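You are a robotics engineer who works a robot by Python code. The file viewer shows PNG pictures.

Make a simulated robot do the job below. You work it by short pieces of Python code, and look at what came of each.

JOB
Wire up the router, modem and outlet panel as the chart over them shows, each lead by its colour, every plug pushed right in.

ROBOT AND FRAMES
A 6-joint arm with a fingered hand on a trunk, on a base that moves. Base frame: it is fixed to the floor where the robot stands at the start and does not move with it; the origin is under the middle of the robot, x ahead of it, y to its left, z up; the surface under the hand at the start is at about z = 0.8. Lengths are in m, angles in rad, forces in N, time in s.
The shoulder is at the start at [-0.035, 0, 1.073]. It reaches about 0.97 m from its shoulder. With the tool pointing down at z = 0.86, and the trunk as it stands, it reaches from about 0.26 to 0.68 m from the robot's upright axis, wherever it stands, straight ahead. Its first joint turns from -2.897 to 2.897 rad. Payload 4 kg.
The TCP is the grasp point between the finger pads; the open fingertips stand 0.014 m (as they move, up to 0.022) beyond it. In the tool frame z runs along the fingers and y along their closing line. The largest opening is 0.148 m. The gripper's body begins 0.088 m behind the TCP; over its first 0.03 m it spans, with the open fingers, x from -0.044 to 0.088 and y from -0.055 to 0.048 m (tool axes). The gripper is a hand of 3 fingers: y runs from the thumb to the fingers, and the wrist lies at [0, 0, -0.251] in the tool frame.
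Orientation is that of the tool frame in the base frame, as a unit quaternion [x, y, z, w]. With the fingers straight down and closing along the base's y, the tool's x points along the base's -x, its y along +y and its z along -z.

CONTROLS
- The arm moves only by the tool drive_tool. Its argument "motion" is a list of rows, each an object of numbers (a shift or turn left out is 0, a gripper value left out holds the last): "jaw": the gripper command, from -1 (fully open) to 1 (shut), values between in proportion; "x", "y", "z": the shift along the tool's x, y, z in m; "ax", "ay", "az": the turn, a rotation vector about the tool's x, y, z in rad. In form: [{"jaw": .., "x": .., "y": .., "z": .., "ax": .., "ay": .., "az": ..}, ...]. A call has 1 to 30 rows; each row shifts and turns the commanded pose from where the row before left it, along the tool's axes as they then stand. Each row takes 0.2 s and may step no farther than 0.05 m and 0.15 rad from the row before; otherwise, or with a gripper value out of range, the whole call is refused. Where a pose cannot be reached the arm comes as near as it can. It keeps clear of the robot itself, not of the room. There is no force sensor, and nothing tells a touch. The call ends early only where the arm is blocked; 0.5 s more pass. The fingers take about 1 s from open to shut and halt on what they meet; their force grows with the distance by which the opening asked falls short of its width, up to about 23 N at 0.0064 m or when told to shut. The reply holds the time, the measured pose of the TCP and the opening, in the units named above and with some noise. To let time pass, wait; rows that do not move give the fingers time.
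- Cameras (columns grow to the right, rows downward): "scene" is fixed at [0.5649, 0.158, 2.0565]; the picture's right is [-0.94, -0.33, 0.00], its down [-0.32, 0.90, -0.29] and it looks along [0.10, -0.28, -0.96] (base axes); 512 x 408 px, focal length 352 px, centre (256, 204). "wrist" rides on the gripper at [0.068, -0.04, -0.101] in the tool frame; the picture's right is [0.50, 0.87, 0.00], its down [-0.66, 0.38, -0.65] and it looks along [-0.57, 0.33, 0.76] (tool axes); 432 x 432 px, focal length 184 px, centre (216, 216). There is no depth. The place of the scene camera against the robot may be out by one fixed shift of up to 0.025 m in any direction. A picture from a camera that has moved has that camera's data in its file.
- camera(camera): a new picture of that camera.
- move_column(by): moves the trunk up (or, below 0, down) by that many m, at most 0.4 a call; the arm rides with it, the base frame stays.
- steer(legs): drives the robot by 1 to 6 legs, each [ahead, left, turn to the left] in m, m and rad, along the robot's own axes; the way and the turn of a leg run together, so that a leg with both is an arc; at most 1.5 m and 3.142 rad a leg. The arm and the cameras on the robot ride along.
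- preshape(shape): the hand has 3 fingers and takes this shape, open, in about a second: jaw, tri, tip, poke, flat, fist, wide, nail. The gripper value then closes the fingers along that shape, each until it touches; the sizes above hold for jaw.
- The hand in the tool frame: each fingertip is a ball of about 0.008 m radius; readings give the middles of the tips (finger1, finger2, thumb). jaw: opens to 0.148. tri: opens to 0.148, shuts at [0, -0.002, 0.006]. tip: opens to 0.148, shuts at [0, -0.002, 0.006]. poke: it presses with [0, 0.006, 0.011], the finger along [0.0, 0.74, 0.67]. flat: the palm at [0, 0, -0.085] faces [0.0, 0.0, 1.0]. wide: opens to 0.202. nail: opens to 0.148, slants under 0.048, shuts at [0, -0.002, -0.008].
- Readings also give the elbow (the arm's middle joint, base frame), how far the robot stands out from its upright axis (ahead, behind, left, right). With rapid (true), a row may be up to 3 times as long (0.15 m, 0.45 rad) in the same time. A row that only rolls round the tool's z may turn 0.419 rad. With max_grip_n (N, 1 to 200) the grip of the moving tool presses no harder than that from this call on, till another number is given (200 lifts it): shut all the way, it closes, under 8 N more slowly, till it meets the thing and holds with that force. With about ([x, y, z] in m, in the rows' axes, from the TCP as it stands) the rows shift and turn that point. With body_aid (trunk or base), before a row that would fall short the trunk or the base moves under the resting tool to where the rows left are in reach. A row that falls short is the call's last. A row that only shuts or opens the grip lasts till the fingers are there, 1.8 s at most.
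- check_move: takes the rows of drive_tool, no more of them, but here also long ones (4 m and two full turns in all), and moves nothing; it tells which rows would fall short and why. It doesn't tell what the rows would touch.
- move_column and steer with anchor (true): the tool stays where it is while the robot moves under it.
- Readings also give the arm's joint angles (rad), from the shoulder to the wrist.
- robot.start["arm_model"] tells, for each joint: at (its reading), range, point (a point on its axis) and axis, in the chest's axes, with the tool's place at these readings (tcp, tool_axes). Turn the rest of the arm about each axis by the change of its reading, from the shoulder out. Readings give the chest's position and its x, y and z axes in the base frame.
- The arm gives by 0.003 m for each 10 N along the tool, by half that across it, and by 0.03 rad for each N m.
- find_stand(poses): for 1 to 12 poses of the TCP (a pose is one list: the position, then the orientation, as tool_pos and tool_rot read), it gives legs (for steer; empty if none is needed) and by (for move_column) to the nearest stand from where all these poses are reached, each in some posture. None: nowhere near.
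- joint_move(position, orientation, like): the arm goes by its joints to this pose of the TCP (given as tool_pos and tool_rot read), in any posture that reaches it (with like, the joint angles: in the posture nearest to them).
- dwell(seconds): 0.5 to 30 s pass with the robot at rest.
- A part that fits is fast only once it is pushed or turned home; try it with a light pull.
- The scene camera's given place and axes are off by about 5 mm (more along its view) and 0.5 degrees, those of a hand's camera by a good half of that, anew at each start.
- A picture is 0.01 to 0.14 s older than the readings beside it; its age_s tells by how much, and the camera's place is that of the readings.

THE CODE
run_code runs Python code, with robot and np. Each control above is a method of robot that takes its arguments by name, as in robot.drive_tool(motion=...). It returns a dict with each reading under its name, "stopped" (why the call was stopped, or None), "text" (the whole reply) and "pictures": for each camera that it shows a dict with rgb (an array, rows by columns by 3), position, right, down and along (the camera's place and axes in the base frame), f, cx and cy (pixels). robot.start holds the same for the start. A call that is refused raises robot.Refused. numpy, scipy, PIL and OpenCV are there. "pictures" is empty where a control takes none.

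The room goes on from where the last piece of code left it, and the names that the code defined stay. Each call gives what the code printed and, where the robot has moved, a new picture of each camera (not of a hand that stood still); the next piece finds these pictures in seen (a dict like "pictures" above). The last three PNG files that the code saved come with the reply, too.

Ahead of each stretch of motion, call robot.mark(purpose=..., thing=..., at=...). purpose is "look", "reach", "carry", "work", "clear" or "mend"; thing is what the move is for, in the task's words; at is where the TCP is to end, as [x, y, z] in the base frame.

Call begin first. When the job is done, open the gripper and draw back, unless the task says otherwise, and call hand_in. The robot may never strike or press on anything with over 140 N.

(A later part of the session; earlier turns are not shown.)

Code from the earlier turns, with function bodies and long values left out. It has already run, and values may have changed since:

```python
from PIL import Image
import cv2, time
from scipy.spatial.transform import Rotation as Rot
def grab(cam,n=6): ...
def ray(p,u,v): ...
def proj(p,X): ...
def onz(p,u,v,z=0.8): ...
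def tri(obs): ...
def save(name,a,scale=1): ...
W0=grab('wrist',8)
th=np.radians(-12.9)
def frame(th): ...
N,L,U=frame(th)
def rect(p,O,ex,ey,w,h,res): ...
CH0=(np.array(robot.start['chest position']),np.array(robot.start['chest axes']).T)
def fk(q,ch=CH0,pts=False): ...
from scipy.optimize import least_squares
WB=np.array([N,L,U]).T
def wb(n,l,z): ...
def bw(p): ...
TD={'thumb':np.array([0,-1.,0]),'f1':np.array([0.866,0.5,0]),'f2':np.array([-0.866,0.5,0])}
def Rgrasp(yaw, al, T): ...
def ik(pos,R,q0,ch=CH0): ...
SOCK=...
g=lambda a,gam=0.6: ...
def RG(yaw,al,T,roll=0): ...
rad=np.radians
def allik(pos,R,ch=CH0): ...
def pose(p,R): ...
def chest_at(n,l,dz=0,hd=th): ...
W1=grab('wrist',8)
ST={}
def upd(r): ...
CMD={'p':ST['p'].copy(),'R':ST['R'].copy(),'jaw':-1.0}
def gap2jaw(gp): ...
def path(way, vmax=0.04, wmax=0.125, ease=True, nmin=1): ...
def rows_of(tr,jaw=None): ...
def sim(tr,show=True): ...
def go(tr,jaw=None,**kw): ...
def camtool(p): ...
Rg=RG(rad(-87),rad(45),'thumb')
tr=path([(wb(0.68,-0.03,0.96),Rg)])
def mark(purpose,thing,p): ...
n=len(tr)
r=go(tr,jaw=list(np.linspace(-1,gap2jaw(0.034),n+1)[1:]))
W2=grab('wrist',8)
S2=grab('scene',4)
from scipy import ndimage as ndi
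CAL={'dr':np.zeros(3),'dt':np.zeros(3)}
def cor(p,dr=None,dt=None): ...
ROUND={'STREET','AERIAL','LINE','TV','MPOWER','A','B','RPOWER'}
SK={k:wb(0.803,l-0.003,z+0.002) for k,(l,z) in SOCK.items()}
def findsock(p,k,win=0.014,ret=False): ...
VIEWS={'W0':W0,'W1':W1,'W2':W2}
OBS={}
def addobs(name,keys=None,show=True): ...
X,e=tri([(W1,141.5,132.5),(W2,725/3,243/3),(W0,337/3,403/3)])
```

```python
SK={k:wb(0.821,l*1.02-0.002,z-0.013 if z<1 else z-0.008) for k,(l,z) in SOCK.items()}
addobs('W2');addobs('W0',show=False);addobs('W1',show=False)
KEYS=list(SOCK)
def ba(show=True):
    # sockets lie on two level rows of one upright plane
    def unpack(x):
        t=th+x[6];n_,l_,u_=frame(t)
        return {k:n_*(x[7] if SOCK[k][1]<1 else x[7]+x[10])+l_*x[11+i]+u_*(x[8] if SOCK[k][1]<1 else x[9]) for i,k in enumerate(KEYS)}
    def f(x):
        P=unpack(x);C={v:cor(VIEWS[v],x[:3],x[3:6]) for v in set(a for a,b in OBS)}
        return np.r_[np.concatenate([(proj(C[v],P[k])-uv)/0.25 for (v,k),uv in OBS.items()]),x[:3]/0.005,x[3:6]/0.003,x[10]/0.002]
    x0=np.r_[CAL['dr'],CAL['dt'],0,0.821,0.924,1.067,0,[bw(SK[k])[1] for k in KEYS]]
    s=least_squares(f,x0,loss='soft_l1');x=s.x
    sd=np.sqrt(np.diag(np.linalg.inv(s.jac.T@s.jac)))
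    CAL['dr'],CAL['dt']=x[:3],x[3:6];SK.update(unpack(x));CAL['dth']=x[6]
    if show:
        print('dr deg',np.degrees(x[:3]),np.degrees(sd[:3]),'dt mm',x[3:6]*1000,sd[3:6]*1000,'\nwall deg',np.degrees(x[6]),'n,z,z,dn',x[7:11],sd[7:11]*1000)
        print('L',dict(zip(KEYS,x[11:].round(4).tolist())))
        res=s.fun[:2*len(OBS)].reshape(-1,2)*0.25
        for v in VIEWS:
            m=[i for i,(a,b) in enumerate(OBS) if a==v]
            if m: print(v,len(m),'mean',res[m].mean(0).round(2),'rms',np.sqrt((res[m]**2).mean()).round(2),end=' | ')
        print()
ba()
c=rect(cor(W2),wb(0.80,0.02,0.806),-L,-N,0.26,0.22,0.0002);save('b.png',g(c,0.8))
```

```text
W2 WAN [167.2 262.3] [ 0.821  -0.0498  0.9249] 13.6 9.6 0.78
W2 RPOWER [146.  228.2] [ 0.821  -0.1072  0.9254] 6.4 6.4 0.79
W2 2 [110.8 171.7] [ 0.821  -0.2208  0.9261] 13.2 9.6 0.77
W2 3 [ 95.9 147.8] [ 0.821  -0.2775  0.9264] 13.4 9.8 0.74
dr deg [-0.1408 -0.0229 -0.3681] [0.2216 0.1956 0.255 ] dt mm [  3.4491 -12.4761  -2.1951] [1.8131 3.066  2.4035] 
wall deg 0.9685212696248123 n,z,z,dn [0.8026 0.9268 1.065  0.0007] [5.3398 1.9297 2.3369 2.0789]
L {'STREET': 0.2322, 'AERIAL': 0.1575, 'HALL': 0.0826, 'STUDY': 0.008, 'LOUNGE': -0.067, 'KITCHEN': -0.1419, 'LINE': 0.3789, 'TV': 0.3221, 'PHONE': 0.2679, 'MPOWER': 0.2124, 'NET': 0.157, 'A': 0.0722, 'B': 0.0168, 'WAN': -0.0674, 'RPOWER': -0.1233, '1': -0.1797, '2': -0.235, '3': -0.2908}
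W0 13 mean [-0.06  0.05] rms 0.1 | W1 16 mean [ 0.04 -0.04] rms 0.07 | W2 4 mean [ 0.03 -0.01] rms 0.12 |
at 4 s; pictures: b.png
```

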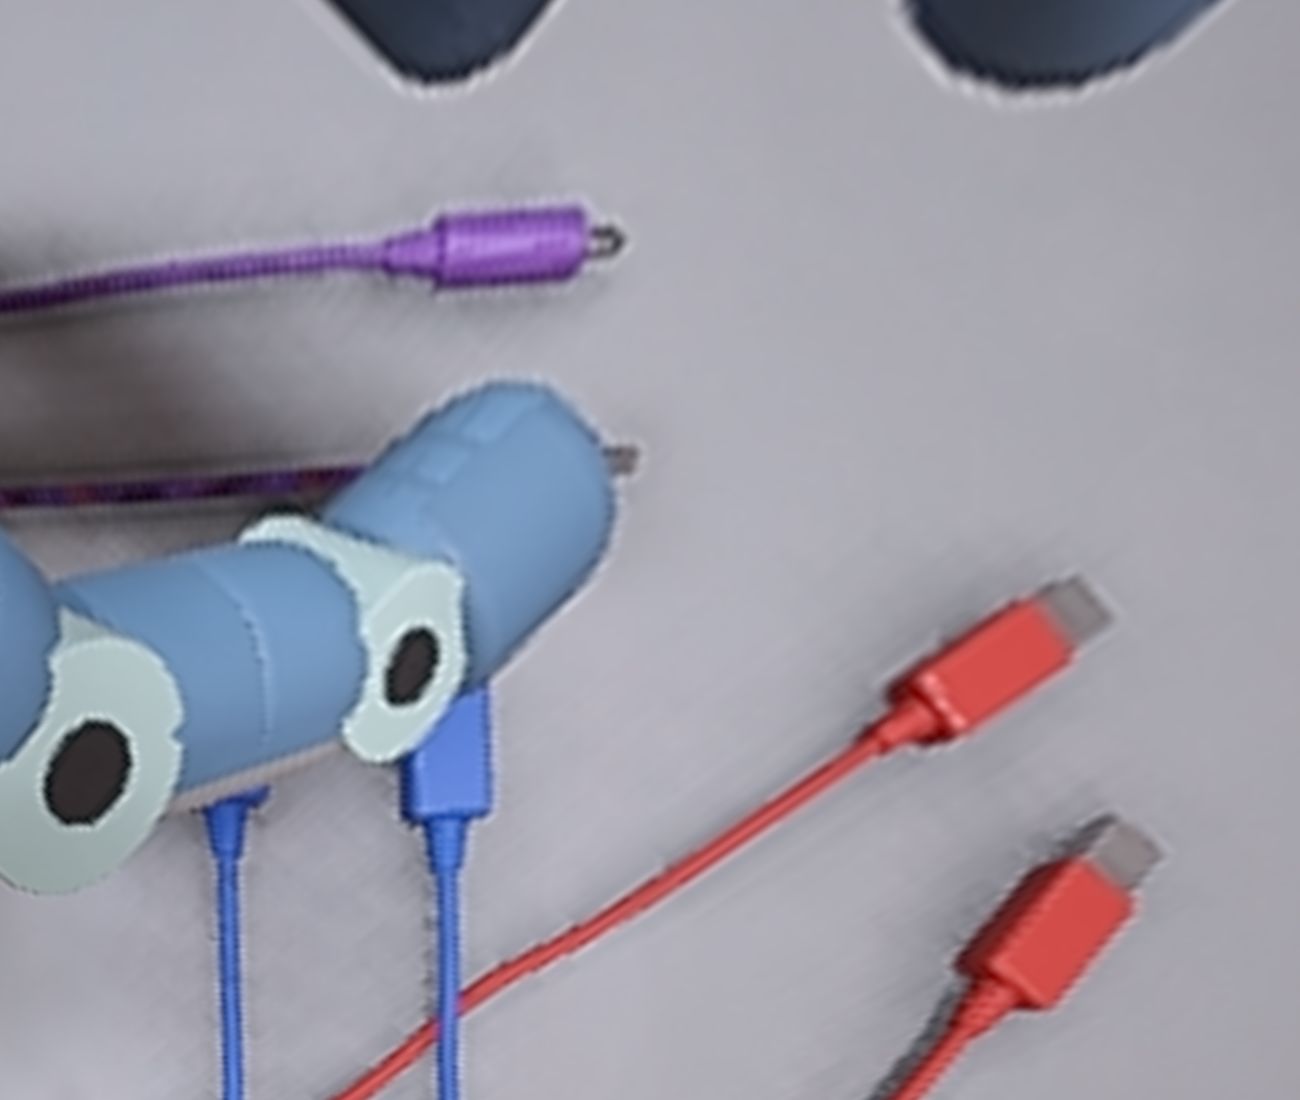

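```python
r1=dict(p=np.array([0.0519,0.0483,1.0782]),R=np.array([[0.9614,-0.2172,-0.1692],[0.2204,0.9754,-0.0003],[0.1651,-0.037,0.9856]]).T)
for W,(cp,cR) in ((W0,CH0),(W1,(r1['p'],r1['R']))):
    print(cR.T@(W['position']-cp),cR.T@W['along'],cR.T@W['right'])
MT=np.array([0.068,-0.04,-0.101])
MR=np.array([[0.5,0.8660,0],[-0.6556,0.3785,-0.6533],[-0.5658,0.3267,0.7571]]).T
u_,_,v_=np.linalg.svd(MR);MR=u_@v_
def toolpose(p):
    C=np.array([p['right'],p['down'],p['along']]).T;u_,_,v_=np.linalg.svd(C);R=u_@v_@MR.T
    return np.array(p['position'])-R@MT,R
pt,Rt=toolpose(W2);print(bw(pt),np.degrees(Rot.from_matrix(Rt@Rg.T).as_rotvec()))
print(bw(fk(ST['q'],ST['ch'])[0]))
def overlay(p,curves,box=None,sc=4,gam=0.8,name=None):
    x0,y0,x1,y1=box or (0,0,432,432)
    a=cv2.resize(g(p['rgb'],gam)[y0:y1,x0:x1].astype(np.float32),None,fx=sc,fy=sc,interpolation=cv2.INTER_CUBIC);a=np.clip(a,0,255).astype(np.uint8).copy()
    for pts,col in curves:
        uv=(proj(p,np.atleast_2d(pts))-[x0,y0])*sc-0.5
        if len(uv)==1: cv2.circle(a,tuple(np.round(uv[0]*16).astype(int)),32,col,-1,cv2.LINE_AA,4)
        else: cv2.polylines(a,[np.round(uv*16).astype(np.int32)],False,col,1,cv2.LINE_AA,4)
    if name: Image.fromarray(a).save(name)
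    return a
def ball(p,c,r=0.008):
    d=c-p['position'];D=np.linalg.norm(d);d=d/D;a=np.cross(d,[0.3,0.2,1]);a/=np.linalg.norm(a);b=np.cross(d,a)
    t=np.linspace(0,2*np.pi,40);rr=r*np.sqrt(1-(r/D)**2)
    return c-d*r*r/D+rr*(np.outer(np.cos(t),a)+np.outer(np.sin(t),b))
overlay(W2,[(ball(W2,pt+Rt@t),(255,255,0)) for t in ST['tips']],(140,150,290,270),9,name='a.png')
```

```text
[ 0.2719 -0.1375  0.3549] [ 0.6847  0.3277 -0.6511] [-0.4938  0.8656 -0.0835]
[ 0.2706 -0.1385  0.3555] [ 0.6858  0.3269 -0.6504] [-0.4934  0.8656 -0.0851]
[ 0.6799 -0.0318  0.9588] [-0.1326  0.0603 -0.1316]
[ 0.6806 -0.0331  0.9591]
at 4 s; pictures: a.png
```

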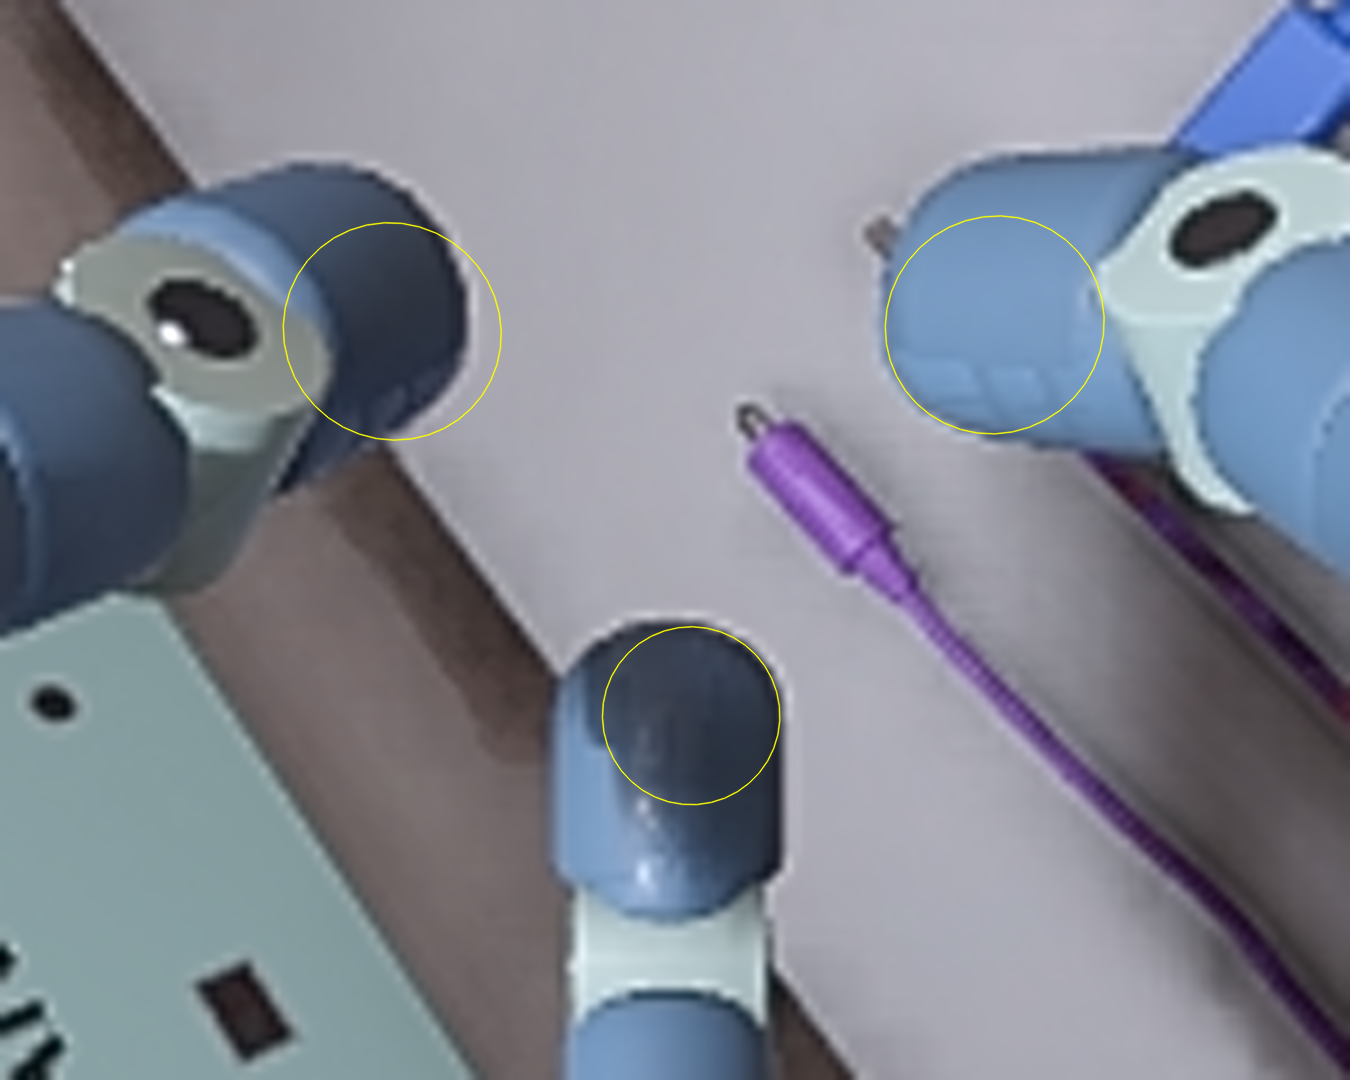

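```python
DV={}
def corv(name):
    d=DV.get(name,np.zeros(6));return cor(VIEWS[name],CAL['dr']+d[:3],CAL['dt']+d[3:])
from scipy.sparse import lil_matrix
def ba(show=True,names=None):
    vs=[v for v in VIEWS if any(a==v for a,b in OBS) and (names is None or v in names)]
    ob={v:([KEYS.index(b) for a,b in OBS if a==v],np.array([OBS[(a,b)] for a,b in OBS if a==v])) for v in vs}
    low=np.array([SOCK[k][1]<1 for k in KEYS])
    def unpack(x):
        n_,l_,u_=frame(th+x[6])
        return np.outer(np.where(low,x[7],x[7]+x[10]),n_)+np.outer(x[11:29],l_)+np.outer(np.where(low,x[8],x[9]),u_)
    def f(x):
        P=unpack(x);o=[]
        for i,v in enumerate(vs):
            d=x[29+6*i:35+6*i];c=cor(VIEWS[v],x[:3]+d[:3],x[3:6]+d[3:])
            e=((proj(c,P[ob[v][0]])-ob[v][1])/0.15).ravel();o.append(e/(1+(e/2)**2)**0.25)
        pv=x[29:].reshape(-1,6)/np.r_[[0.001]*3,[0.0007]*3]
        fing=[(x[3]+0.13*x[1]-0.0014)/0.0005,(x[4]-0.13*x[0]-0.0006)/0.001]
        return np.r_[np.concatenate(o),pv.ravel(),x[:3]/0.004,x[3:6]/0.002,x[10]/0.001,fing]
    x0=np.r_[np.zeros(6),0,0.821,0.924,1.067,0,[SOCK[k][0]*1.02 for k in KEYS],np.zeros(6*len(vs))]
    s=least_squares(f,x0,x_scale=0.001);x=s.x
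    sd=np.sqrt(np.diag(np.linalg.inv(s.jac.T@s.jac)))
    CAL['dr'],CAL['dt']=x[:3],x[3:6];SK.update(dict(zip(KEYS,unpack(x))));CAL['dth']=x[6]
    for i,v in enumerate(vs): DV[v]=x[29+6*i:35+6*i]
    if show:
        print('dr deg',np.degrees(x[:3]),np.degrees(sd[:3]),'dt mm',x[3:6]*1000,sd[3:6]*1000,'\nwall deg',np.degrees(x[6]),np.degrees(sd[6]),'n,z,z,dn',x[7:11],sd[7:11]*1000,'cost',s.cost,len(OBS))
        print('L',dict(zip(KEYS,x[11:29].round(4).tolist())))
        for v in vs[-6:]: print(v,len(ob[v][0]),(DV[v]*1000).round(1))
ba()
```

```text
dr deg [-0.0584  0.1501  0.0217] [0.1353 0.1277 0.1667] dt mm [1.0635 0.1001 1.1293] [0.5613 0.919  1.6385] 
wall deg 0.4447643979706827 0.27170205559045757 n,z,z,dn [0.8162 0.9259 1.0664 0.0001] [2.1657 1.4589 1.4675 0.9705] cost 5.31909875307405 33
L {'STREET': 0.2479, 'AERIAL': 0.1723, 'HALL': 0.0964, 'STUDY': 0.0211, 'LOUNGE': -0.0545, 'KITCHEN': -0.1298, 'LINE': 0.3991, 'TV': 0.3409, 'PHONE': 0.2856, 'MPOWER': 0.2292, 'NET': 0.1729, 'A': 0.087, 'B': 0.0309, 'WAN': -0.0543, 'RPOWER': -0.1107, '1': -0.1672, '2': -0.223, '3': -0.2791}
W0 13 [-0.1 -0.7 -0.3 -0.3  0.2 -0.6]
W1 16 [ 0.1  0.9  0.4  0.7 -0.2  0.6]
W2 4 [ 0.  -0.1 -0.  -0.2 -0.2  0.2]
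at 4 s; pictures: none, as the robot has not moved
```

```python
from scipy.spatial import ConvexHull
HUE={'purple':(150,65,185),'red':(215,60,55),'blue':(65,110,215),'green':(50,150,65),'yellow':(215,175,50),'orange':(220,100,45),'pink':(220,120,170)}
KIND={c:'rj' for c in ('red','blue','yellow','orange','pink')};KIND.update(purple='dc',black='dc',green='co',white='co')
DIM={'rj':dict(Lb=0.028,w=0.017,h=0.012,Lt=0.012,tw=0.0117,th=0.008),'dc':dict(Lb=0.028,w=0.013,h=0.013,Lt=0.009,tw=0.0055,th=0.0055),'co':dict(Lb=0.028,w=0.013,h=0.013,Lt=0.012,tw=0.004,th=0.004)}
def ring(x,w,h,rnd):
    if rnd:
        t=np.linspace(0,2*np.pi,24,endpoint=False);return np.c_[np.full(24,x),w/2*np.cos(t),h/2*np.sin(t)]
    c=0.0007;a,b=w/2,h/2
    return np.array([[x,a,b-c],[x,a-c,b],[x,c-a,b],[x,-a,b-c],[x,-a,c-b],[x,c-a,-b],[x,a-c,-b],[x,a,c-b]])
def parts(kind,D=None):
    D=D or DIM[kind];rd=kind!='rj'
    return [np.vstack([ring(0,D['w'],D['h'],rd),ring(-D['Lb'],D['w'],D['h'],rd)]),
            np.vstack([ring(-D['Lb'],0.0085,0.0085,1),ring(-D['Lb']-0.010,0.0055,0.0055,1)]),
            np.vstack([ring(0,D['tw'],D['th'],rd),ring(D['Lt'],D['tw'],D['th'],rd)])]
def sdist(uv,px):
    eq=ConvexHull(uv).equations;return -(px@eq[:,:2].T+eq[:,2]).max(1)
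def alpha(rgb,col):
    m=rgb.mean(2,keepdims=True)
    if col=='black': return np.clip((105-m[...,0])/40,0,1)
    if col=='white': return np.clip((m[...,0]-185)/30,0,1)
    h=np.array(HUE[col],float);c0=h-h.mean();n0=np.linalg.norm(c0);c0/=n0
    c=(rgb-m);a=c@c0;o=np.linalg.norm(c-a[...,None]*c0,axis=2)
    s=(a-0.7*o)/(m[...,0]+40)/(n0/(h.mean()+40))
    lo=0.45 if col=='blue' else 0.2
    return np.clip((s-lo)/(0.8-lo),0,1)
def Rplug(yaw,pitch=0,roll=0):
    return WB@Rot.from_euler('ZYX',[yaw,-pitch,roll]).as_matrix()
def outline(p,kind,P,R,D=None):
    out=[]
    for i,v in enumerate(parts(kind,D)):
        X=P+v@R.T;h=ConvexHull(proj(p,X)).vertices;out.append((X[np.r_[h,h[0]]],(255,255,0) if i<2 else (0,255,255)))
    return out
def region(p,col,P,R,occ=None,pad=4,D=None):
    kind=KIND[col];pr=[proj(p,P+v@R.T) for v in parts(kind,D)]
    al=np.vstack(pr);x0,y0=np.clip(al.min(0)-pad-1,0,431).astype(int);x1,y1=np.clip(al.max(0)+pad+2,1,432).astype(int)
    yy,xx=np.mgrid[y0:y1,x0:x1];px=np.c_[xx.ravel()+.5,yy.ravel()+.5]
    m=sdist(pr[0],px)>-pad
    if occ is not None: m&=~occ[yy.ravel(),xx.ravel()]
    return px[m],alpha(p['rgb'],col)[yy.ravel()[m],xx.ravel()[m]]
def regres(p,kind,P,R,px,a,D=None,soft=0.35):
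    pr=[proj(p,P+v@R.T) for v in parts(kind,D)[:2]]
    d=np.maximum(sdist(pr[0],px),sdist(pr[1],px))
    return 1/(1+np.exp(-np.clip(d/soft,-30,30)))-a
TZ=0.80
def fitflat(cams,col,n,l,yaw,occs=None,free=(),tz=None,show=True):
    kind=KIND[col];D0=DIM[kind];x=np.r_[n,l,yaw*0.02,(TZ if tz is None else tz),D0['Lb'],D0['w'],D0['h']]
    fi=[0,1,2]+[{'z':3,'Lb':4,'w':5,'h':6}[k] for k in free]
    def un(x):
        D=dict(D0,Lb=x[4],w=x[5],h=x[6] if kind=='rj' else x[5]);return wb(x[0],x[1],x[3]+D['h']/2),Rplug(x[2]/0.02),D
    for pad,soft in ((10,1.5),(5,0.7),(3,0.35)):
        P,R,D=un(x);rg=[region(c,col,P,R,None if occs is None else occs[i],pad,D) for i,c in enumerate(cams)]
        def f(y):
            z=x.copy();z[fi]=y;P,R,D=un(z);return np.concatenate([regres(c,kind,P,R,*rg[i],D,soft) for i,c in enumerate(cams)])
        s=least_squares(f,x[fi],x_scale=0.001,diff_step=None);x[fi]=s.x
    P,R,D=un(x)
    if show: print(col,'front at',bw(P),'yaw',round(np.degrees(x[2]/0.02),1),'table',round(x[3],4),{k:round(D[k]*1000,1) for k in ('Lb','w','h')},'rms',np.sqrt(np.mean(s.fun**2)).round(3))
    return P,R,D
def crop(p,X,hw=30):
    u,v=proj(p,X);x0=int(np.clip(u-hw,0,p['rgb'].shape[1]-2*hw));y0=int(np.clip(v-hw,0,p['rgb'].shape[0]-2*hw));return (x0,y0,x0+2*hw,y0+2*hw)
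cams=[corv(v) for v in ('W0','W1','W2')];ims=[]
for col,n,l,yaw,fr in (('purple',0.764,-0.094,-87,('z','Lb','w')),('red',0.633,-0.195,-45,('z','Lb','w','h')),('red',0.684,-0.185,-58,('z','Lb','w','h'))):
    P,R,D=fitflat(cams,col,n,l,rad(yaw),free=fr)
    ims.append(overlay(cams[2],outline(cams[2],KIND[col],P,R,D),crop(cams[2],P-R[:,0]*0.012,22),10))
save('a.png',np.hstack(ims))
for z in (1.10,1.14,1.18): print(bw(onz(S2,223.5,229,z)))
save('b.png',S2['rgb'][180:270,205:295],8)
```

```text
purple front at [ 0.7567 -0.0836  0.814 ] yaw -87.3 table 0.8088 {'Lb': np.float64(20.1), 'w': np.float64(10.3), 'h': np.float64(10.3)} rms 0.207
red front at [ 0.6322 -0.1875  0.8088] yaw -40.8 table 0.8031 {'Lb': np.float64(25.7), 'w': np.float64(13.6), 'h': np.float64(11.3)} rms 0.082
red front at [ 0.6816 -0.1767  0.8088] yaw -55.8 table 0.8033 {'Lb': np.float64(25.4), 'w': np.float64(13.9), 'h': np.float64(10.9)} rms 0.093
[0.7087 0.1425 1.1   ]
[0.7007 0.1483 1.14  ]
[0.6926 0.154  1.18  ]
at 4 s; pictures: a.png, b.png
```

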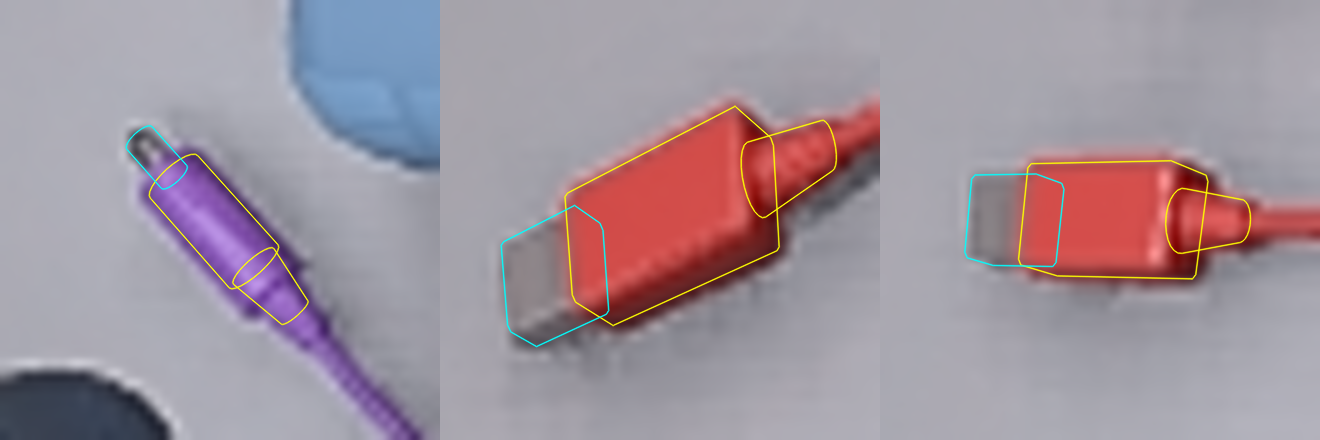

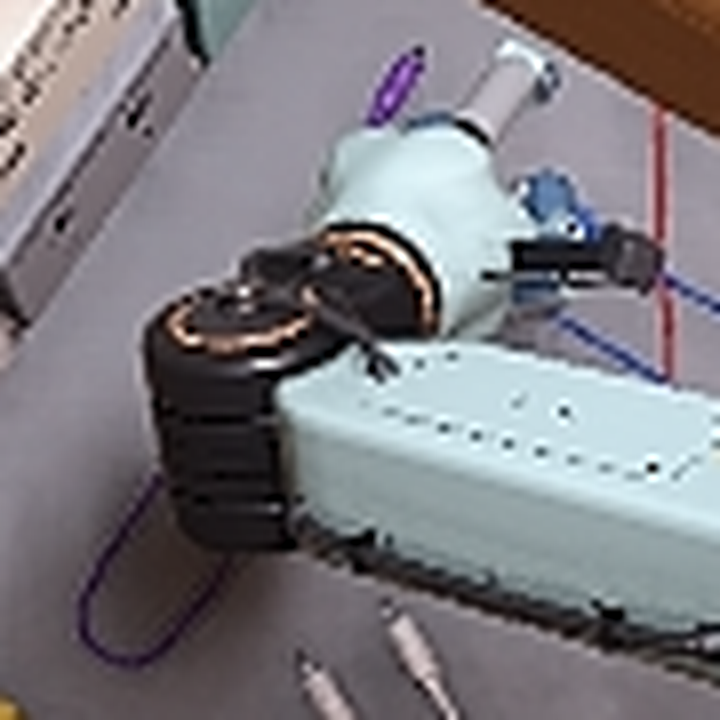

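```python
TZ=0.802
P,R,D=fitflat([cams[2]],'purple',0.761,-0.09,rad(-87),free=('Lb','w'))
ZT=0.005
def smid(T,rs): return -0.5*rs*TD[T]+np.array([0,0,ZT])
def handfor(P,Rp,kind,T,al=rad(45),back=0.0225,lift=0.0):
    d=Rp[:,0];yaw=np.arctan2(d@L,d@N);Rh=RG(yaw,al,T)
    rs=(DIM[kind]['w']/2+0.008)/0.866
    S=P-d*back;S[2]=TZ+0.008+lift
    return S-Rh@smid(T,rs),Rh
ph,Rh=handfor(P,R,'dc','thumb',lift=0.04)
tr=path([(ph+wb(-0.015,0,0.03),Rh),(ph,Rh)]);sim(tr)
r=go(tr,jaw=gap2jaw(0.026));print(ST['tips'])
def shot(name,n=8,keys=None,add=True):
    VIEWS[name]=grab('wrist',n);VIEWS[name]['tips']=ST['tips'].copy();VIEWS[name]['cmd']=(CMD['p'].copy(),CMD['R'].copy());VIEWS[name]['meas']=(ST['p'].copy(),ST['R'].copy())
    if add: addobs(name,keys)
    return VIEWS[name]
W3=shot('W3');save('a.png',g(W3['rgb'],0.8)[60:330,60:370],4)
```

```text
purple front at [ 0.7608 -0.0865  0.8075] yaw -87.0 table 0.802 {'Lb': np.float64(24.6), 'w': np.float64(11.1), 'h': np.float64(11.1)} rms 0.167
[[-0.12  0.71  1.28 -0.87  1.23 -1.09  0.    0.7  -0.04  0.95  0.69  0.14  1.13]
 [-0.09  0.81  1.15 -0.87  1.22 -1.12  0.    0.72 -0.06  0.92  0.71  0.12  1.1 ]
 [-0.08  0.92  1.02 -0.86  1.23 -1.15  0.    0.74 -0.07  0.89  0.73  0.11  1.07]
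 [-0.07  1.    0.92 -0.86  1.23 -1.17  0.    0.75 -0.07  0.87  0.75  0.11  1.05]
 [-0.07  1.03  0.88 -0.86  1.24 -1.18  0.    0.76 -0.07  0.86  0.75  0.11  1.04]]
t 5.8 at [ 0.7573 -0.0671  0.8585] err mm [-2.4506 -0.7452 -0.9553] rot err deg [-0.12  0.14 -0.18] gap 0.0257 q [-0.072  1.033  0.881 -0.86   1.239 -1.175]
[[ 0.0179  0.0103  0.0061]
 [-0.0181  0.01    0.0055]
 [ 0.0004 -0.0207  0.0058]]
W3 RPOWER [ 65.5 238.3] [ 0.817  -0.1064  0.9271] 6.4 4.8 0.83
W3 1 [ 40.6 178. ] [ 0.8175 -0.1622  0.9256] 13.0 9.4 0.79
W3 2 [ 18.6 130.2] [ 0.8179 -0.2187  0.9254] 13.4 9.4 0.74
at 6 s; pictures: scene, wrist, a.png
```

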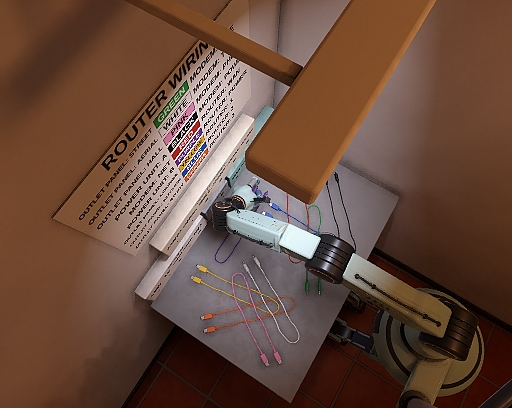

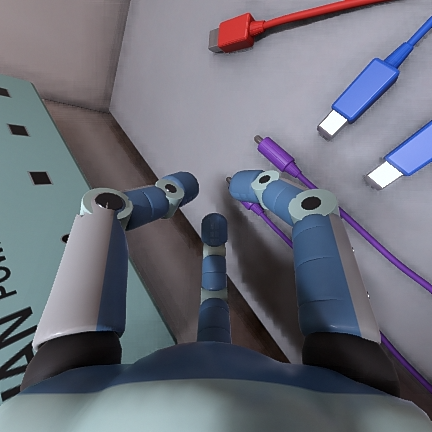

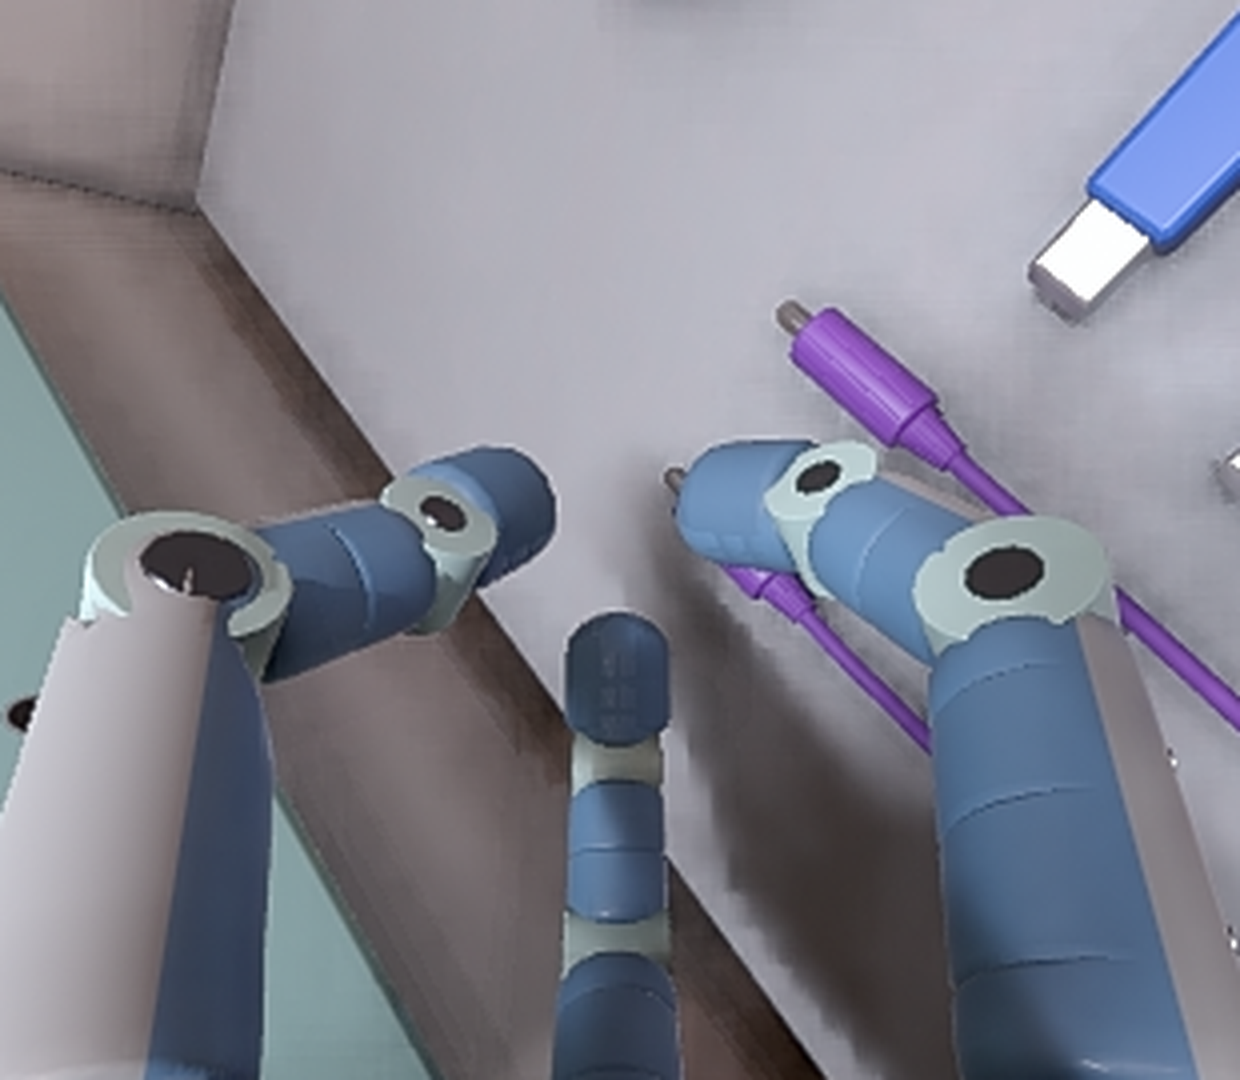

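```python
OBS.pop(('W3','RPOWER'),None);ba()
def silh(p,kind,P,R,D=None,step=1.0,use=(0,2)):
    # points of the outline: (part, vertex a, vertex b, t)
    V=parts(kind,D);pr=[proj(p,P+v@R.T) for v in V];out=[]
    for i in use:
        h=ConvexHull(pr[i]).vertices
        for a,b in zip(h,np.roll(h,-1)):
            ln=np.linalg.norm(pr[i][b]-pr[i][a]);k=max(int(round(ln/step)),1)
            for t in (np.arange(k)+.5)/k:
                x=pr[i][a]*(1-t)+pr[i][b]*t
                if any(sdist(pr[j],x[None])[0]>-1.2 for j in range(3) if j!=i): continue
                e=(pr[i][b]-pr[i][a])/max(ln,1e-9);out.append((i,a,b,t,x,np.array([e[1],-e[0]]),min(ln/k,1.0)))
    return out
def edges(p,col,pts,win,occ=None):
    img=p['rgb'];ts=np.arange(-win-1,win+1.01,0.25);out=[]
    if not pts: return out
    X=np.array([q[4] for q in pts]);Nn=np.array([q[5] for q in pts])
    S=X[:,None]+ts[None,:,None]*Nn[:,None]
    prof=cv2.remap(img.astype(np.float32),(S[...,0]-.5).astype(np.float32),(S[...,1]-.5).astype(np.float32),cv2.INTER_CUBIC,borderMode=cv2.BORDER_REPLICATE)
    al=alpha(prof,col)
    gm=np.linalg.norm(ndi.gaussian_filter1d(prof,1.3,axis=1,order=1),axis=2)*4
    for i,q in enumerate(pts):
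        x=q[4]
        if x.min()<2 or x.max()>430: continue
        if occ is not None and occ[int(x[1]),int(x[0])]: continue
        gi=gm[i];c=[j for j in range(4,len(ts)-4) if gi[j]>=gi[j-1] and gi[j]>gi[j+1] and gi[j]>10]
        if q[0]==0: c=[j for j in c if al[i,max(j-7,0):j].max()>0.4 and al[i,min(j+5,len(ts)-1)]<0.5]
        if not c: continue
        j=max(c,key=lambda j:gi[j]*np.exp(-(ts[j]/win)**2/2));dj=0.5*(gi[j-1]-gi[j+1])/(gi[j-1]-2*gi[j]+gi[j+1])
        out.append((q[0],q[1],q[2],q[3],x+q[5]*(ts[j]+dj*0.25),q[5],np.sqrt(q[6])*min(1,gi[j]/35)))
    return out
def eres(p,kind,P,R,D,E):
    if not E: return np.zeros(0)
    V=parts(kind,D)
    X=np.array([V[e[0]][e[1]]*(1-e[3])+V[e[0]][e[2]]*e[3] for e in E])
    r=((proj(p,P+X@R.T)-np.array([e[4] for e in E]))*np.array([e[5] for e in E])).sum(1)/0.3*np.array([e[6] for e in E])
    return r/(1+(r/1.5)**2)**0.35
def fingermask(p,grow=1.0):
    pt,Rt=toolpose(p['raw']) if 'raw' in p else toolpose(p)
    M=np.zeros((432,432),np.uint8)
    for t in p['tips']:
        r_=np.hypot(*t[:2]);e=np.r_[t[:2]/r_,0]
        k=np.clip((r_-0.008)/0.074,0,1)
        ch=[(t+e*0.002,0.0102),(t+e*0.0115+[0,0,-0.0155],0.0105),(e*(0.047+0.022*k)+[0,0,-0.033],0.0125),(e*0.036+[0,0,-0.085],0.0135)]
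        for (a,ra),(b,rb) in zip(ch[:-1],ch[1:]):
            uv=proj(p,np.vstack([ball(p,pt+Rt@a,ra),ball(p,pt+Rt@b,rb)]))
            cv2.fillConvexPoly(M,np.round(cv2.convexHull((uv-.5).astype(np.float32))).astype(np.int32),1)
    M[340:]=1
    return ndi.binary_dilation(M,iterations=int(grow)) if grow>=1 else M>0
def corv(name):
    d=DV.get(name,np.zeros(6));q=cor(VIEWS[name],CAL['dr']+d[:3],CAL['dt']+d[3:])
    q['raw']=cor(VIEWS[name],d[:3],d[3:]);return q
W2['tips']=np.array([[0.023,0.0126,0.0052],[-0.0232,0.0134,0.0047],[0.0002,-0.0259,0.0051]])
c2,c3=corv('W2'),corv('W3');o2,o3=fingermask(c2),fingermask(c3)
def edgeflat(cams,occs,col,P,R,free=(),wins=(3,2,1.5),D=None,use=(0,2)):
    kind=KIND[col];D0=dict(D or DIM[kind]);p_=bw(P);yaw=np.arctan2(R[:,0]@L,R[:,0]@N)
    ks=[k for k in free if k!='z']
    x=np.r_[p_[0],p_[1],yaw*0.02,TZ,[D0[k] for k in ks]];fi=[0,1,2]+([3] if 'z' in free else [])+list(range(4,4+len(ks)))
    def un(x):
        D=dict(D0,**dict(zip(ks,x[4:])))
        if kind!='rj': D['h']=D['w'];D['th']=D['tw']
        return wb(x[0],x[1],x[3]+D['h']/2),Rplug(x[2]/0.02),D
    for win in wins:
        P,R,D=un(x);E=[edges(c,col,silh(c,kind,P,R,D,use=use),win,o) for c,o in zip(cams,occs)];x0=x.copy()
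        def f(y):
            z=x.copy();z[fi]=y;P,R,D=un(z);return np.concatenate([eres(c,kind,P,R,D,e) for c,e in zip(cams,E)]+[(y-x0[fi])/0.003])
        s=least_squares(f,x[fi],x_scale=0.001);x[fi]=s.x
    P,R,D=un(x)
    print(col,'front',bw(P),'yaw',round(np.degrees(x[2]/0.02),1),'table',round(x[3],4),{k:round(float(D[k])*1000,1) for k in ks},'rms px',(0.3*np.sqrt(np.mean(s.fun**2))).round(2),[len(e) for e in E])
    return P,R,D
ims=[]
DIM['rj'].update(Lb=0.027,w=0.015,h=0.012);DIM['dc'].update(Lb=0.026,w=0.012,h=0.012)
for col,n,l,yaw,cs,os,fr in (('red',0.6816,-0.1767,-56,[c2,c3],[o2,o3],('z','Lb','w','h','Lt','tw','th')),('blue',0.682,-0.066,0,[c3],[o3],('Lb','w','Lt','tw')),('purple',0.718,-0.09,-89,[c3],[o3],('Lb','w','Lt','tw')),('purple',0.7608,-0.0875,-87,[c2,c3],[o2,o3],('z','Lb','w','Lt','tw'))):
    P,R,D=fitflat(cs,col,n,l,rad(yaw),os,show=False)
    P,R,D=edgeflat(cs,os,col,P,R,fr)
    cc=dict(c3);cc['rgb']=c3['rgb']*np.where(o3,0.8,1)[...,None]
    ims.append(overlay(cc,outline(c3,KIND[col],P,R,D),crop(c3,P-R[:,0]*0.01,45),6))
save('a.png',np.vstack([np.hstack(ims[:2]),np.hstack(ims[2:])]))
```

```text
dr deg [ 0.0137  0.1424 -0.0008] [0.1137 0.1235 0.1548] dt mm [1.0652 0.1556 1.3798] [0.5556 0.9117 1.5897] 
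wall deg 0.5050733478226986 0.2454668748181084 n,z,z,dn [0.8152 0.9259 1.0662 0.0001] [1.7384 1.2415 1.3903 0.9692] cost 6.224577714353268 35
L {'STREET': 0.2463, 'AERIAL': 0.1709, 'HALL': 0.0952, 'STUDY': 0.02, 'LOUNGE': -0.0555, 'KITCHEN': -0.1306, 'LINE': 0.397, 'TV': 0.3389, 'PHONE': 0.2838, 'MPOWER': 0.2276, 'NET': 0.1714, 'A': 0.0857, 'B': 0.0297, 'WAN': -0.0554, 'RPOWER': -0.1117, '1': -0.168, '2': -0.2239, '3': -0.28}
W0 13 [-0.2 -0.6 -0.1 -0.3  0.2 -0.6]
W1 16 [ 0.1  1.   0.5  0.7 -0.3  0.6]
W2 4 [ 0.2 -0.   0.  -0.1 -0.5  0.1]
W3 2 [-0.1 -0.2 -0.3 -0.2  0.4  0. ]
red front [ 0.6815 -0.178   0.8068] yaw -56.1 table 0.8005 {'Lb': 25.8, 'w': 15.1, 'h': 12.7, 'Lt': 12.4, 'tw': 12.6, 'th': 8.1} rms px 0.17 [55, 126]
blue front [ 0.6728 -0.0613  0.808 ] yaw 0.3 table 0.802 {'Lb': 26.0, 'w': 15.1, 'Lt': 11.6, 'tw': 9.4} rms px 0.3 [207]
purple front [ 0.717  -0.0898  0.8083] yaw -86.9 table 0.802 {'Lb': 27.2, 'w': 12.7, 'Lt': 8.5, 'tw': 5.1} rms px 0.1 [106]
purple front [ 0.7613 -0.0878  0.8058] yaw -86.7 table 0.7993 {'Lb': 26.9, 'w': 13.0, 'Lt': 9.3, 'tw': 5.2} rms px 0.1 [57, 18]
at 6 s; pictures: a.png
```

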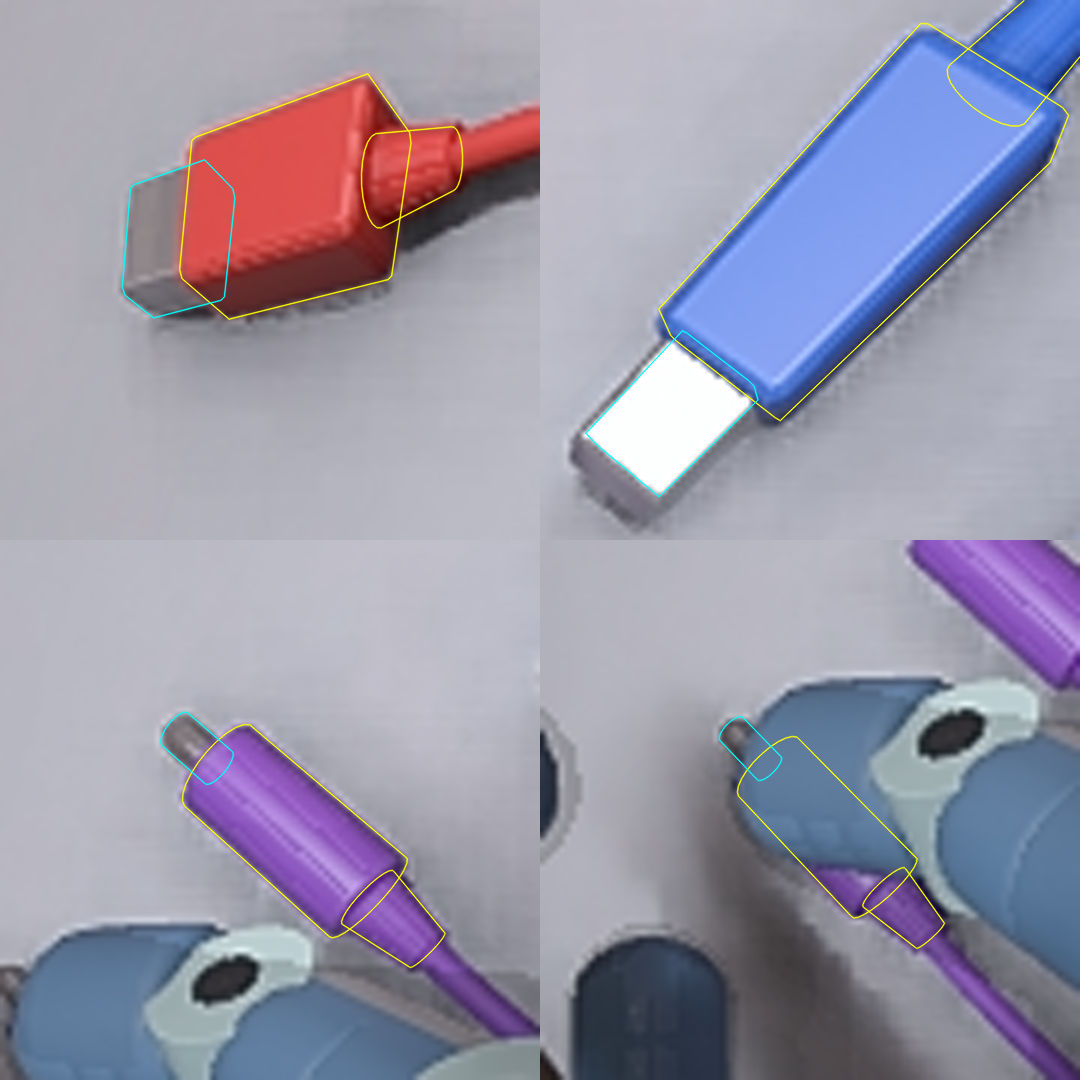

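```python
TZ=0.800
DIM['rj'].update(Lb=0.026,w=0.015,h=0.0125,Lt=0.013,tw=0.012,th=0.008);DIM['dc'].update(Lb=0.027,w=0.013,h=0.013,Lt=0.0095,tw=0.0053,th=0.0053)
def injoint(c,uv,T,off):
    pt,Rt=toolpose(c['raw']);o,d=ray(c,*uv);o=Rt.T@(o-pt);d=Rt.T@d
    e=TD[T];n=np.cross([0,0,1.],e);n*=np.sign(n@o)
    X=o+d*(off-n@o)/(n@d);return np.array([X@e,X[2]])*1000
for off in (0.007,0.009):
    print(off,'r=20.7: thumb',injoint(c3,(109,201.5),'thumb',off),injoint(c3,(170.75,188.25),'thumb',off),'f1',injoint(c3,(311,203),'f1',off),injoint(c3,(264.5,179.5),'f1',off))
    print(off,'r=26.3: thumb',injoint(c2,(292/3,598/3),'thumb',off),injoint(c2,(484/3,556/3),'thumb',off),'f1',injoint(c2,(976/3,602/3),'f1',off),injoint(c2,(827/3,525/3),'f1',off))
    print('  knuckle rim',injoint(c3,(60+86/4,60+575/4),'thumb',off),injoint(c3,(60+1112/4,60+578/4),'f1',off),injoint(c3,(60+1010/4,60+517/4),'f1',off),'distal rim',injoint(c3,(60+875/4,60+452/4),'f1',off))
save('a.png',g(W3['rgb'],0.8)[0:200,280:432],5)
```

```text
0.007 r=20.7: thumb [ 54.0644 -39.0325] [ 32.5802 -11.8473] f1 [ 50.9972 -37.9777] [37.1835 -6.0836]
0.007 r=26.3: thumb [ 57.9643 -40.2362] [ 37.7931 -13.0306] f1 [ 55.9526 -39.7183] [43.6492 -6.7393]
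  knuckle rim [ 61.1503 -45.2758] [ 58.6662 -44.0727] [ 54.6269 -30.1463] distal rim [45.5687 -6.2049]
0.009 r=20.7: thumb [ 53.5534 -41.0448] [ 32.7776 -14.7562] f1 [ 50.6088 -40.0393] [37.2539 -9.2044]
0.009 r=26.3: thumb [ 57.3247 -42.2089] [ 37.8186 -15.9004] f1 [ 55.3996 -41.7221] [43.5048 -9.8383]
  knuckle rim [ 60.4056 -47.0823] [ 58.0231 -45.9319] [ 54.1179 -32.468 ] distal rim [45.3606 -9.3216]
at 6 s; pictures: a.png
```

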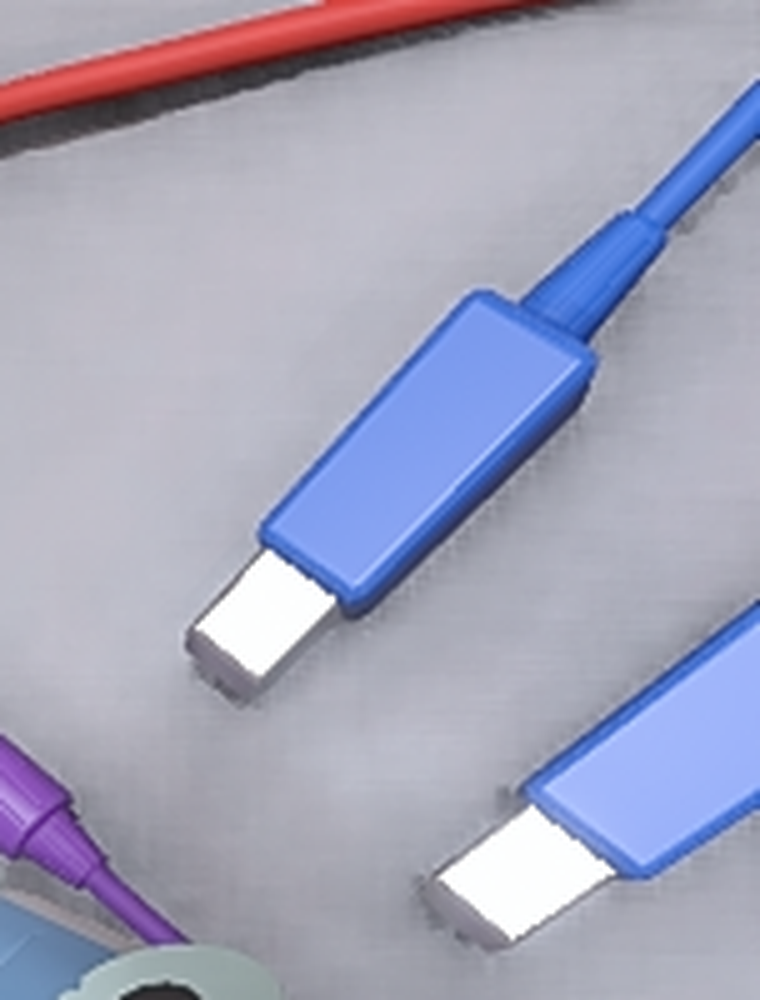

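```python
AL=rad(50);ZT=0.0058
def sync(name,wp=1.0,wr=0.5):
    p,R=toolpose(corv(name)['raw'])
    Rm=Rot.from_matrix([R,VIEWS[name]['meas'][1]]).mean().as_matrix()
    dv=Rot.from_matrix(Rm@CMD['R'].T).as_rotvec()
    print('sync mm',bw(p-CMD['p'])*1000,'deg',np.degrees(bw(dv)).round(2))
    CMD['p']=CMD['p']+wp*(p-CMD['p']);CMD['R']=Rot.from_rotvec(dv*wr).as_matrix()@CMD['R']
sync('W3',wr=0.9)
P,R,D=edgeflat([c2,c3],[o2,o3],'purple',P,R)
PL=(P,R)
ph,Rh=handfor(P,R,'dc','thumb',al=AL,lift=0.0018)
tr=path([(ph+wb(0,0,0.012),Rh),(ph,Rh)],vmax=0.018);sim(tr)
r=go(tr);print(ST['tips'])
W4=shot('W4');c4=corv('W4');o4=fingermask(c4)
pt,Rt=toolpose(c4['raw']);print('tips',bw(pt+ST['tips']@Rt.T))
P,R,D=edgeflat([c4],[o4],'purple',*PL)
overlay(c4,outline(c4,'dc',P,R)+[(ball(c4,pt+Rt@t),(255,0,0)) for t in ST['tips']],(160,150,280,260),8,name='a.png')
```

```text
sync mm [-2.1973 -1.2103 -1.428 ] deg [-0.1   0.12 -0.14]
purple front [ 0.7609 -0.0873  0.8065] yaw -86.4 table 0.8 {} rms px 0.12 [58, 18]
[[-0.08  1.05  0.88 -0.89  1.24 -1.15  0.    0.76 -0.07  0.85  0.75  0.12  1.02]
 [-0.09  1.1   0.86 -0.95  1.25 -1.1   0.    0.76 -0.07  0.83  0.75  0.12  1.  ]
 [-0.1   1.12  0.85 -0.96  1.25 -1.09  0.    0.76 -0.07  0.82  0.75  0.13  0.99]
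 [-0.1   1.13  0.85 -0.96  1.24 -1.09  0.    0.76 -0.07  0.82  0.75  0.13  0.98]]
t 6.8 at [ 0.7603 -0.0663  0.8207] err mm [ 0.7164 -0.5444  0.7586] rot err deg [0.26 0.03 0.08] gap 0.0258 q [-0.094  1.131  0.838 -0.955  1.244 -1.096]
[[ 0.0179  0.0103  0.0061]
 [-0.0181  0.01    0.0055]
 [ 0.0004 -0.0207  0.0058]]
tips [[ 0.741  -0.0656  0.8082]
 [ 0.7769 -0.063   0.8088]
 [ 0.7597 -0.0842  0.8321]]
purple front [ 0.7601 -0.0885  0.8065] yaw -87.3 table 0.8 {} rms px 0.24 [86]
at 7 s; pictures: scene, wrist, a.png
```

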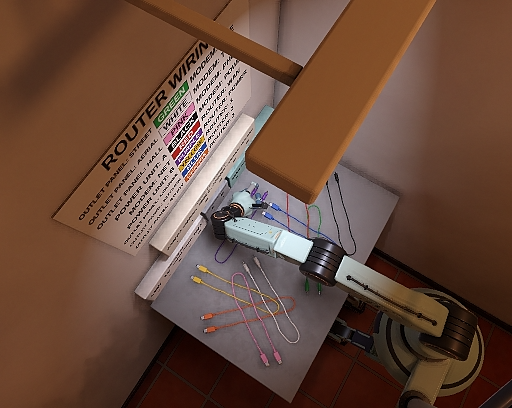

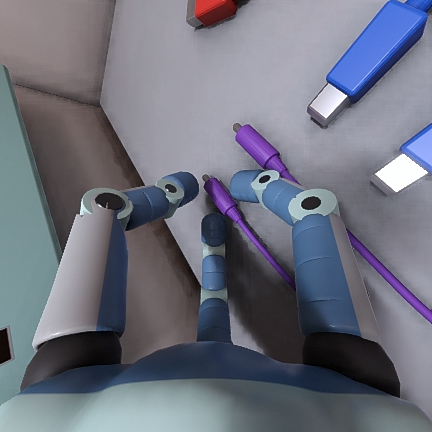

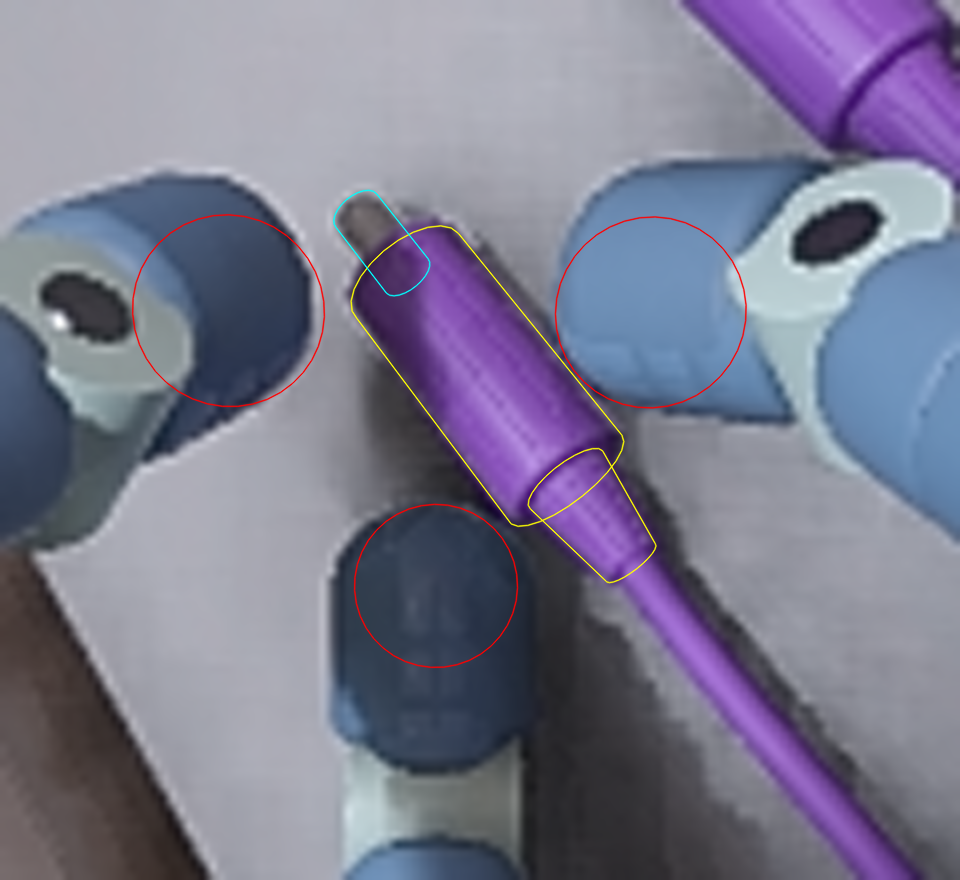

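```python
tr=[(CMD['p']+wb(0,0,-0.0023),CMD['R'])]*1+[(CMD['p']+wb(0,0,-0.0023),CMD['R'])]
r=go(tr,jaw=gap2jaw(0.005));print(ST['tips'],np.hypot(*ST['tips'][:,:2].T))
W5=shot('W5');c5=corv('W5');o5=fingermask(c5)
pt,Rt=toolpose(c5['raw']);print('tips',bw(pt+ST['tips']@Rt.T))
P,R,D=edgeflat([c5],[o5],'purple',*PL)
overlay(c5,outline(c5,'dc',P,R)+[(ball(c5,pt+Rt@t),(255,0,0)) for t in ST['tips']],(160,150,280,260),8,name='a.png')
```

```text
t 7.7 at [ 0.7603 -0.0658  0.8183] err mm [ 0.7023 -0.0347  0.6586] rot err deg [0.26 0.03 0.08] gap 0.0104 q [-0.094  1.134  0.838 -0.956  1.243 -1.094]
[[ 0.0111  0.0053  0.0046]
 [-0.0116  0.0047  0.0046]
 [ 0.0001 -0.0082  0.0037]] [0.0123 0.0125 0.0082]
tips [[ 0.7485 -0.068   0.8106]
 [ 0.7712 -0.0669  0.8111]
 [ 0.76   -0.0753  0.8215]]
purple front [ 0.7613 -0.0902  0.8065] yaw -83.9 table 0.8 {} rms px 0.25 [30]
at 8 s; pictures: scene, wrist, a.png
```

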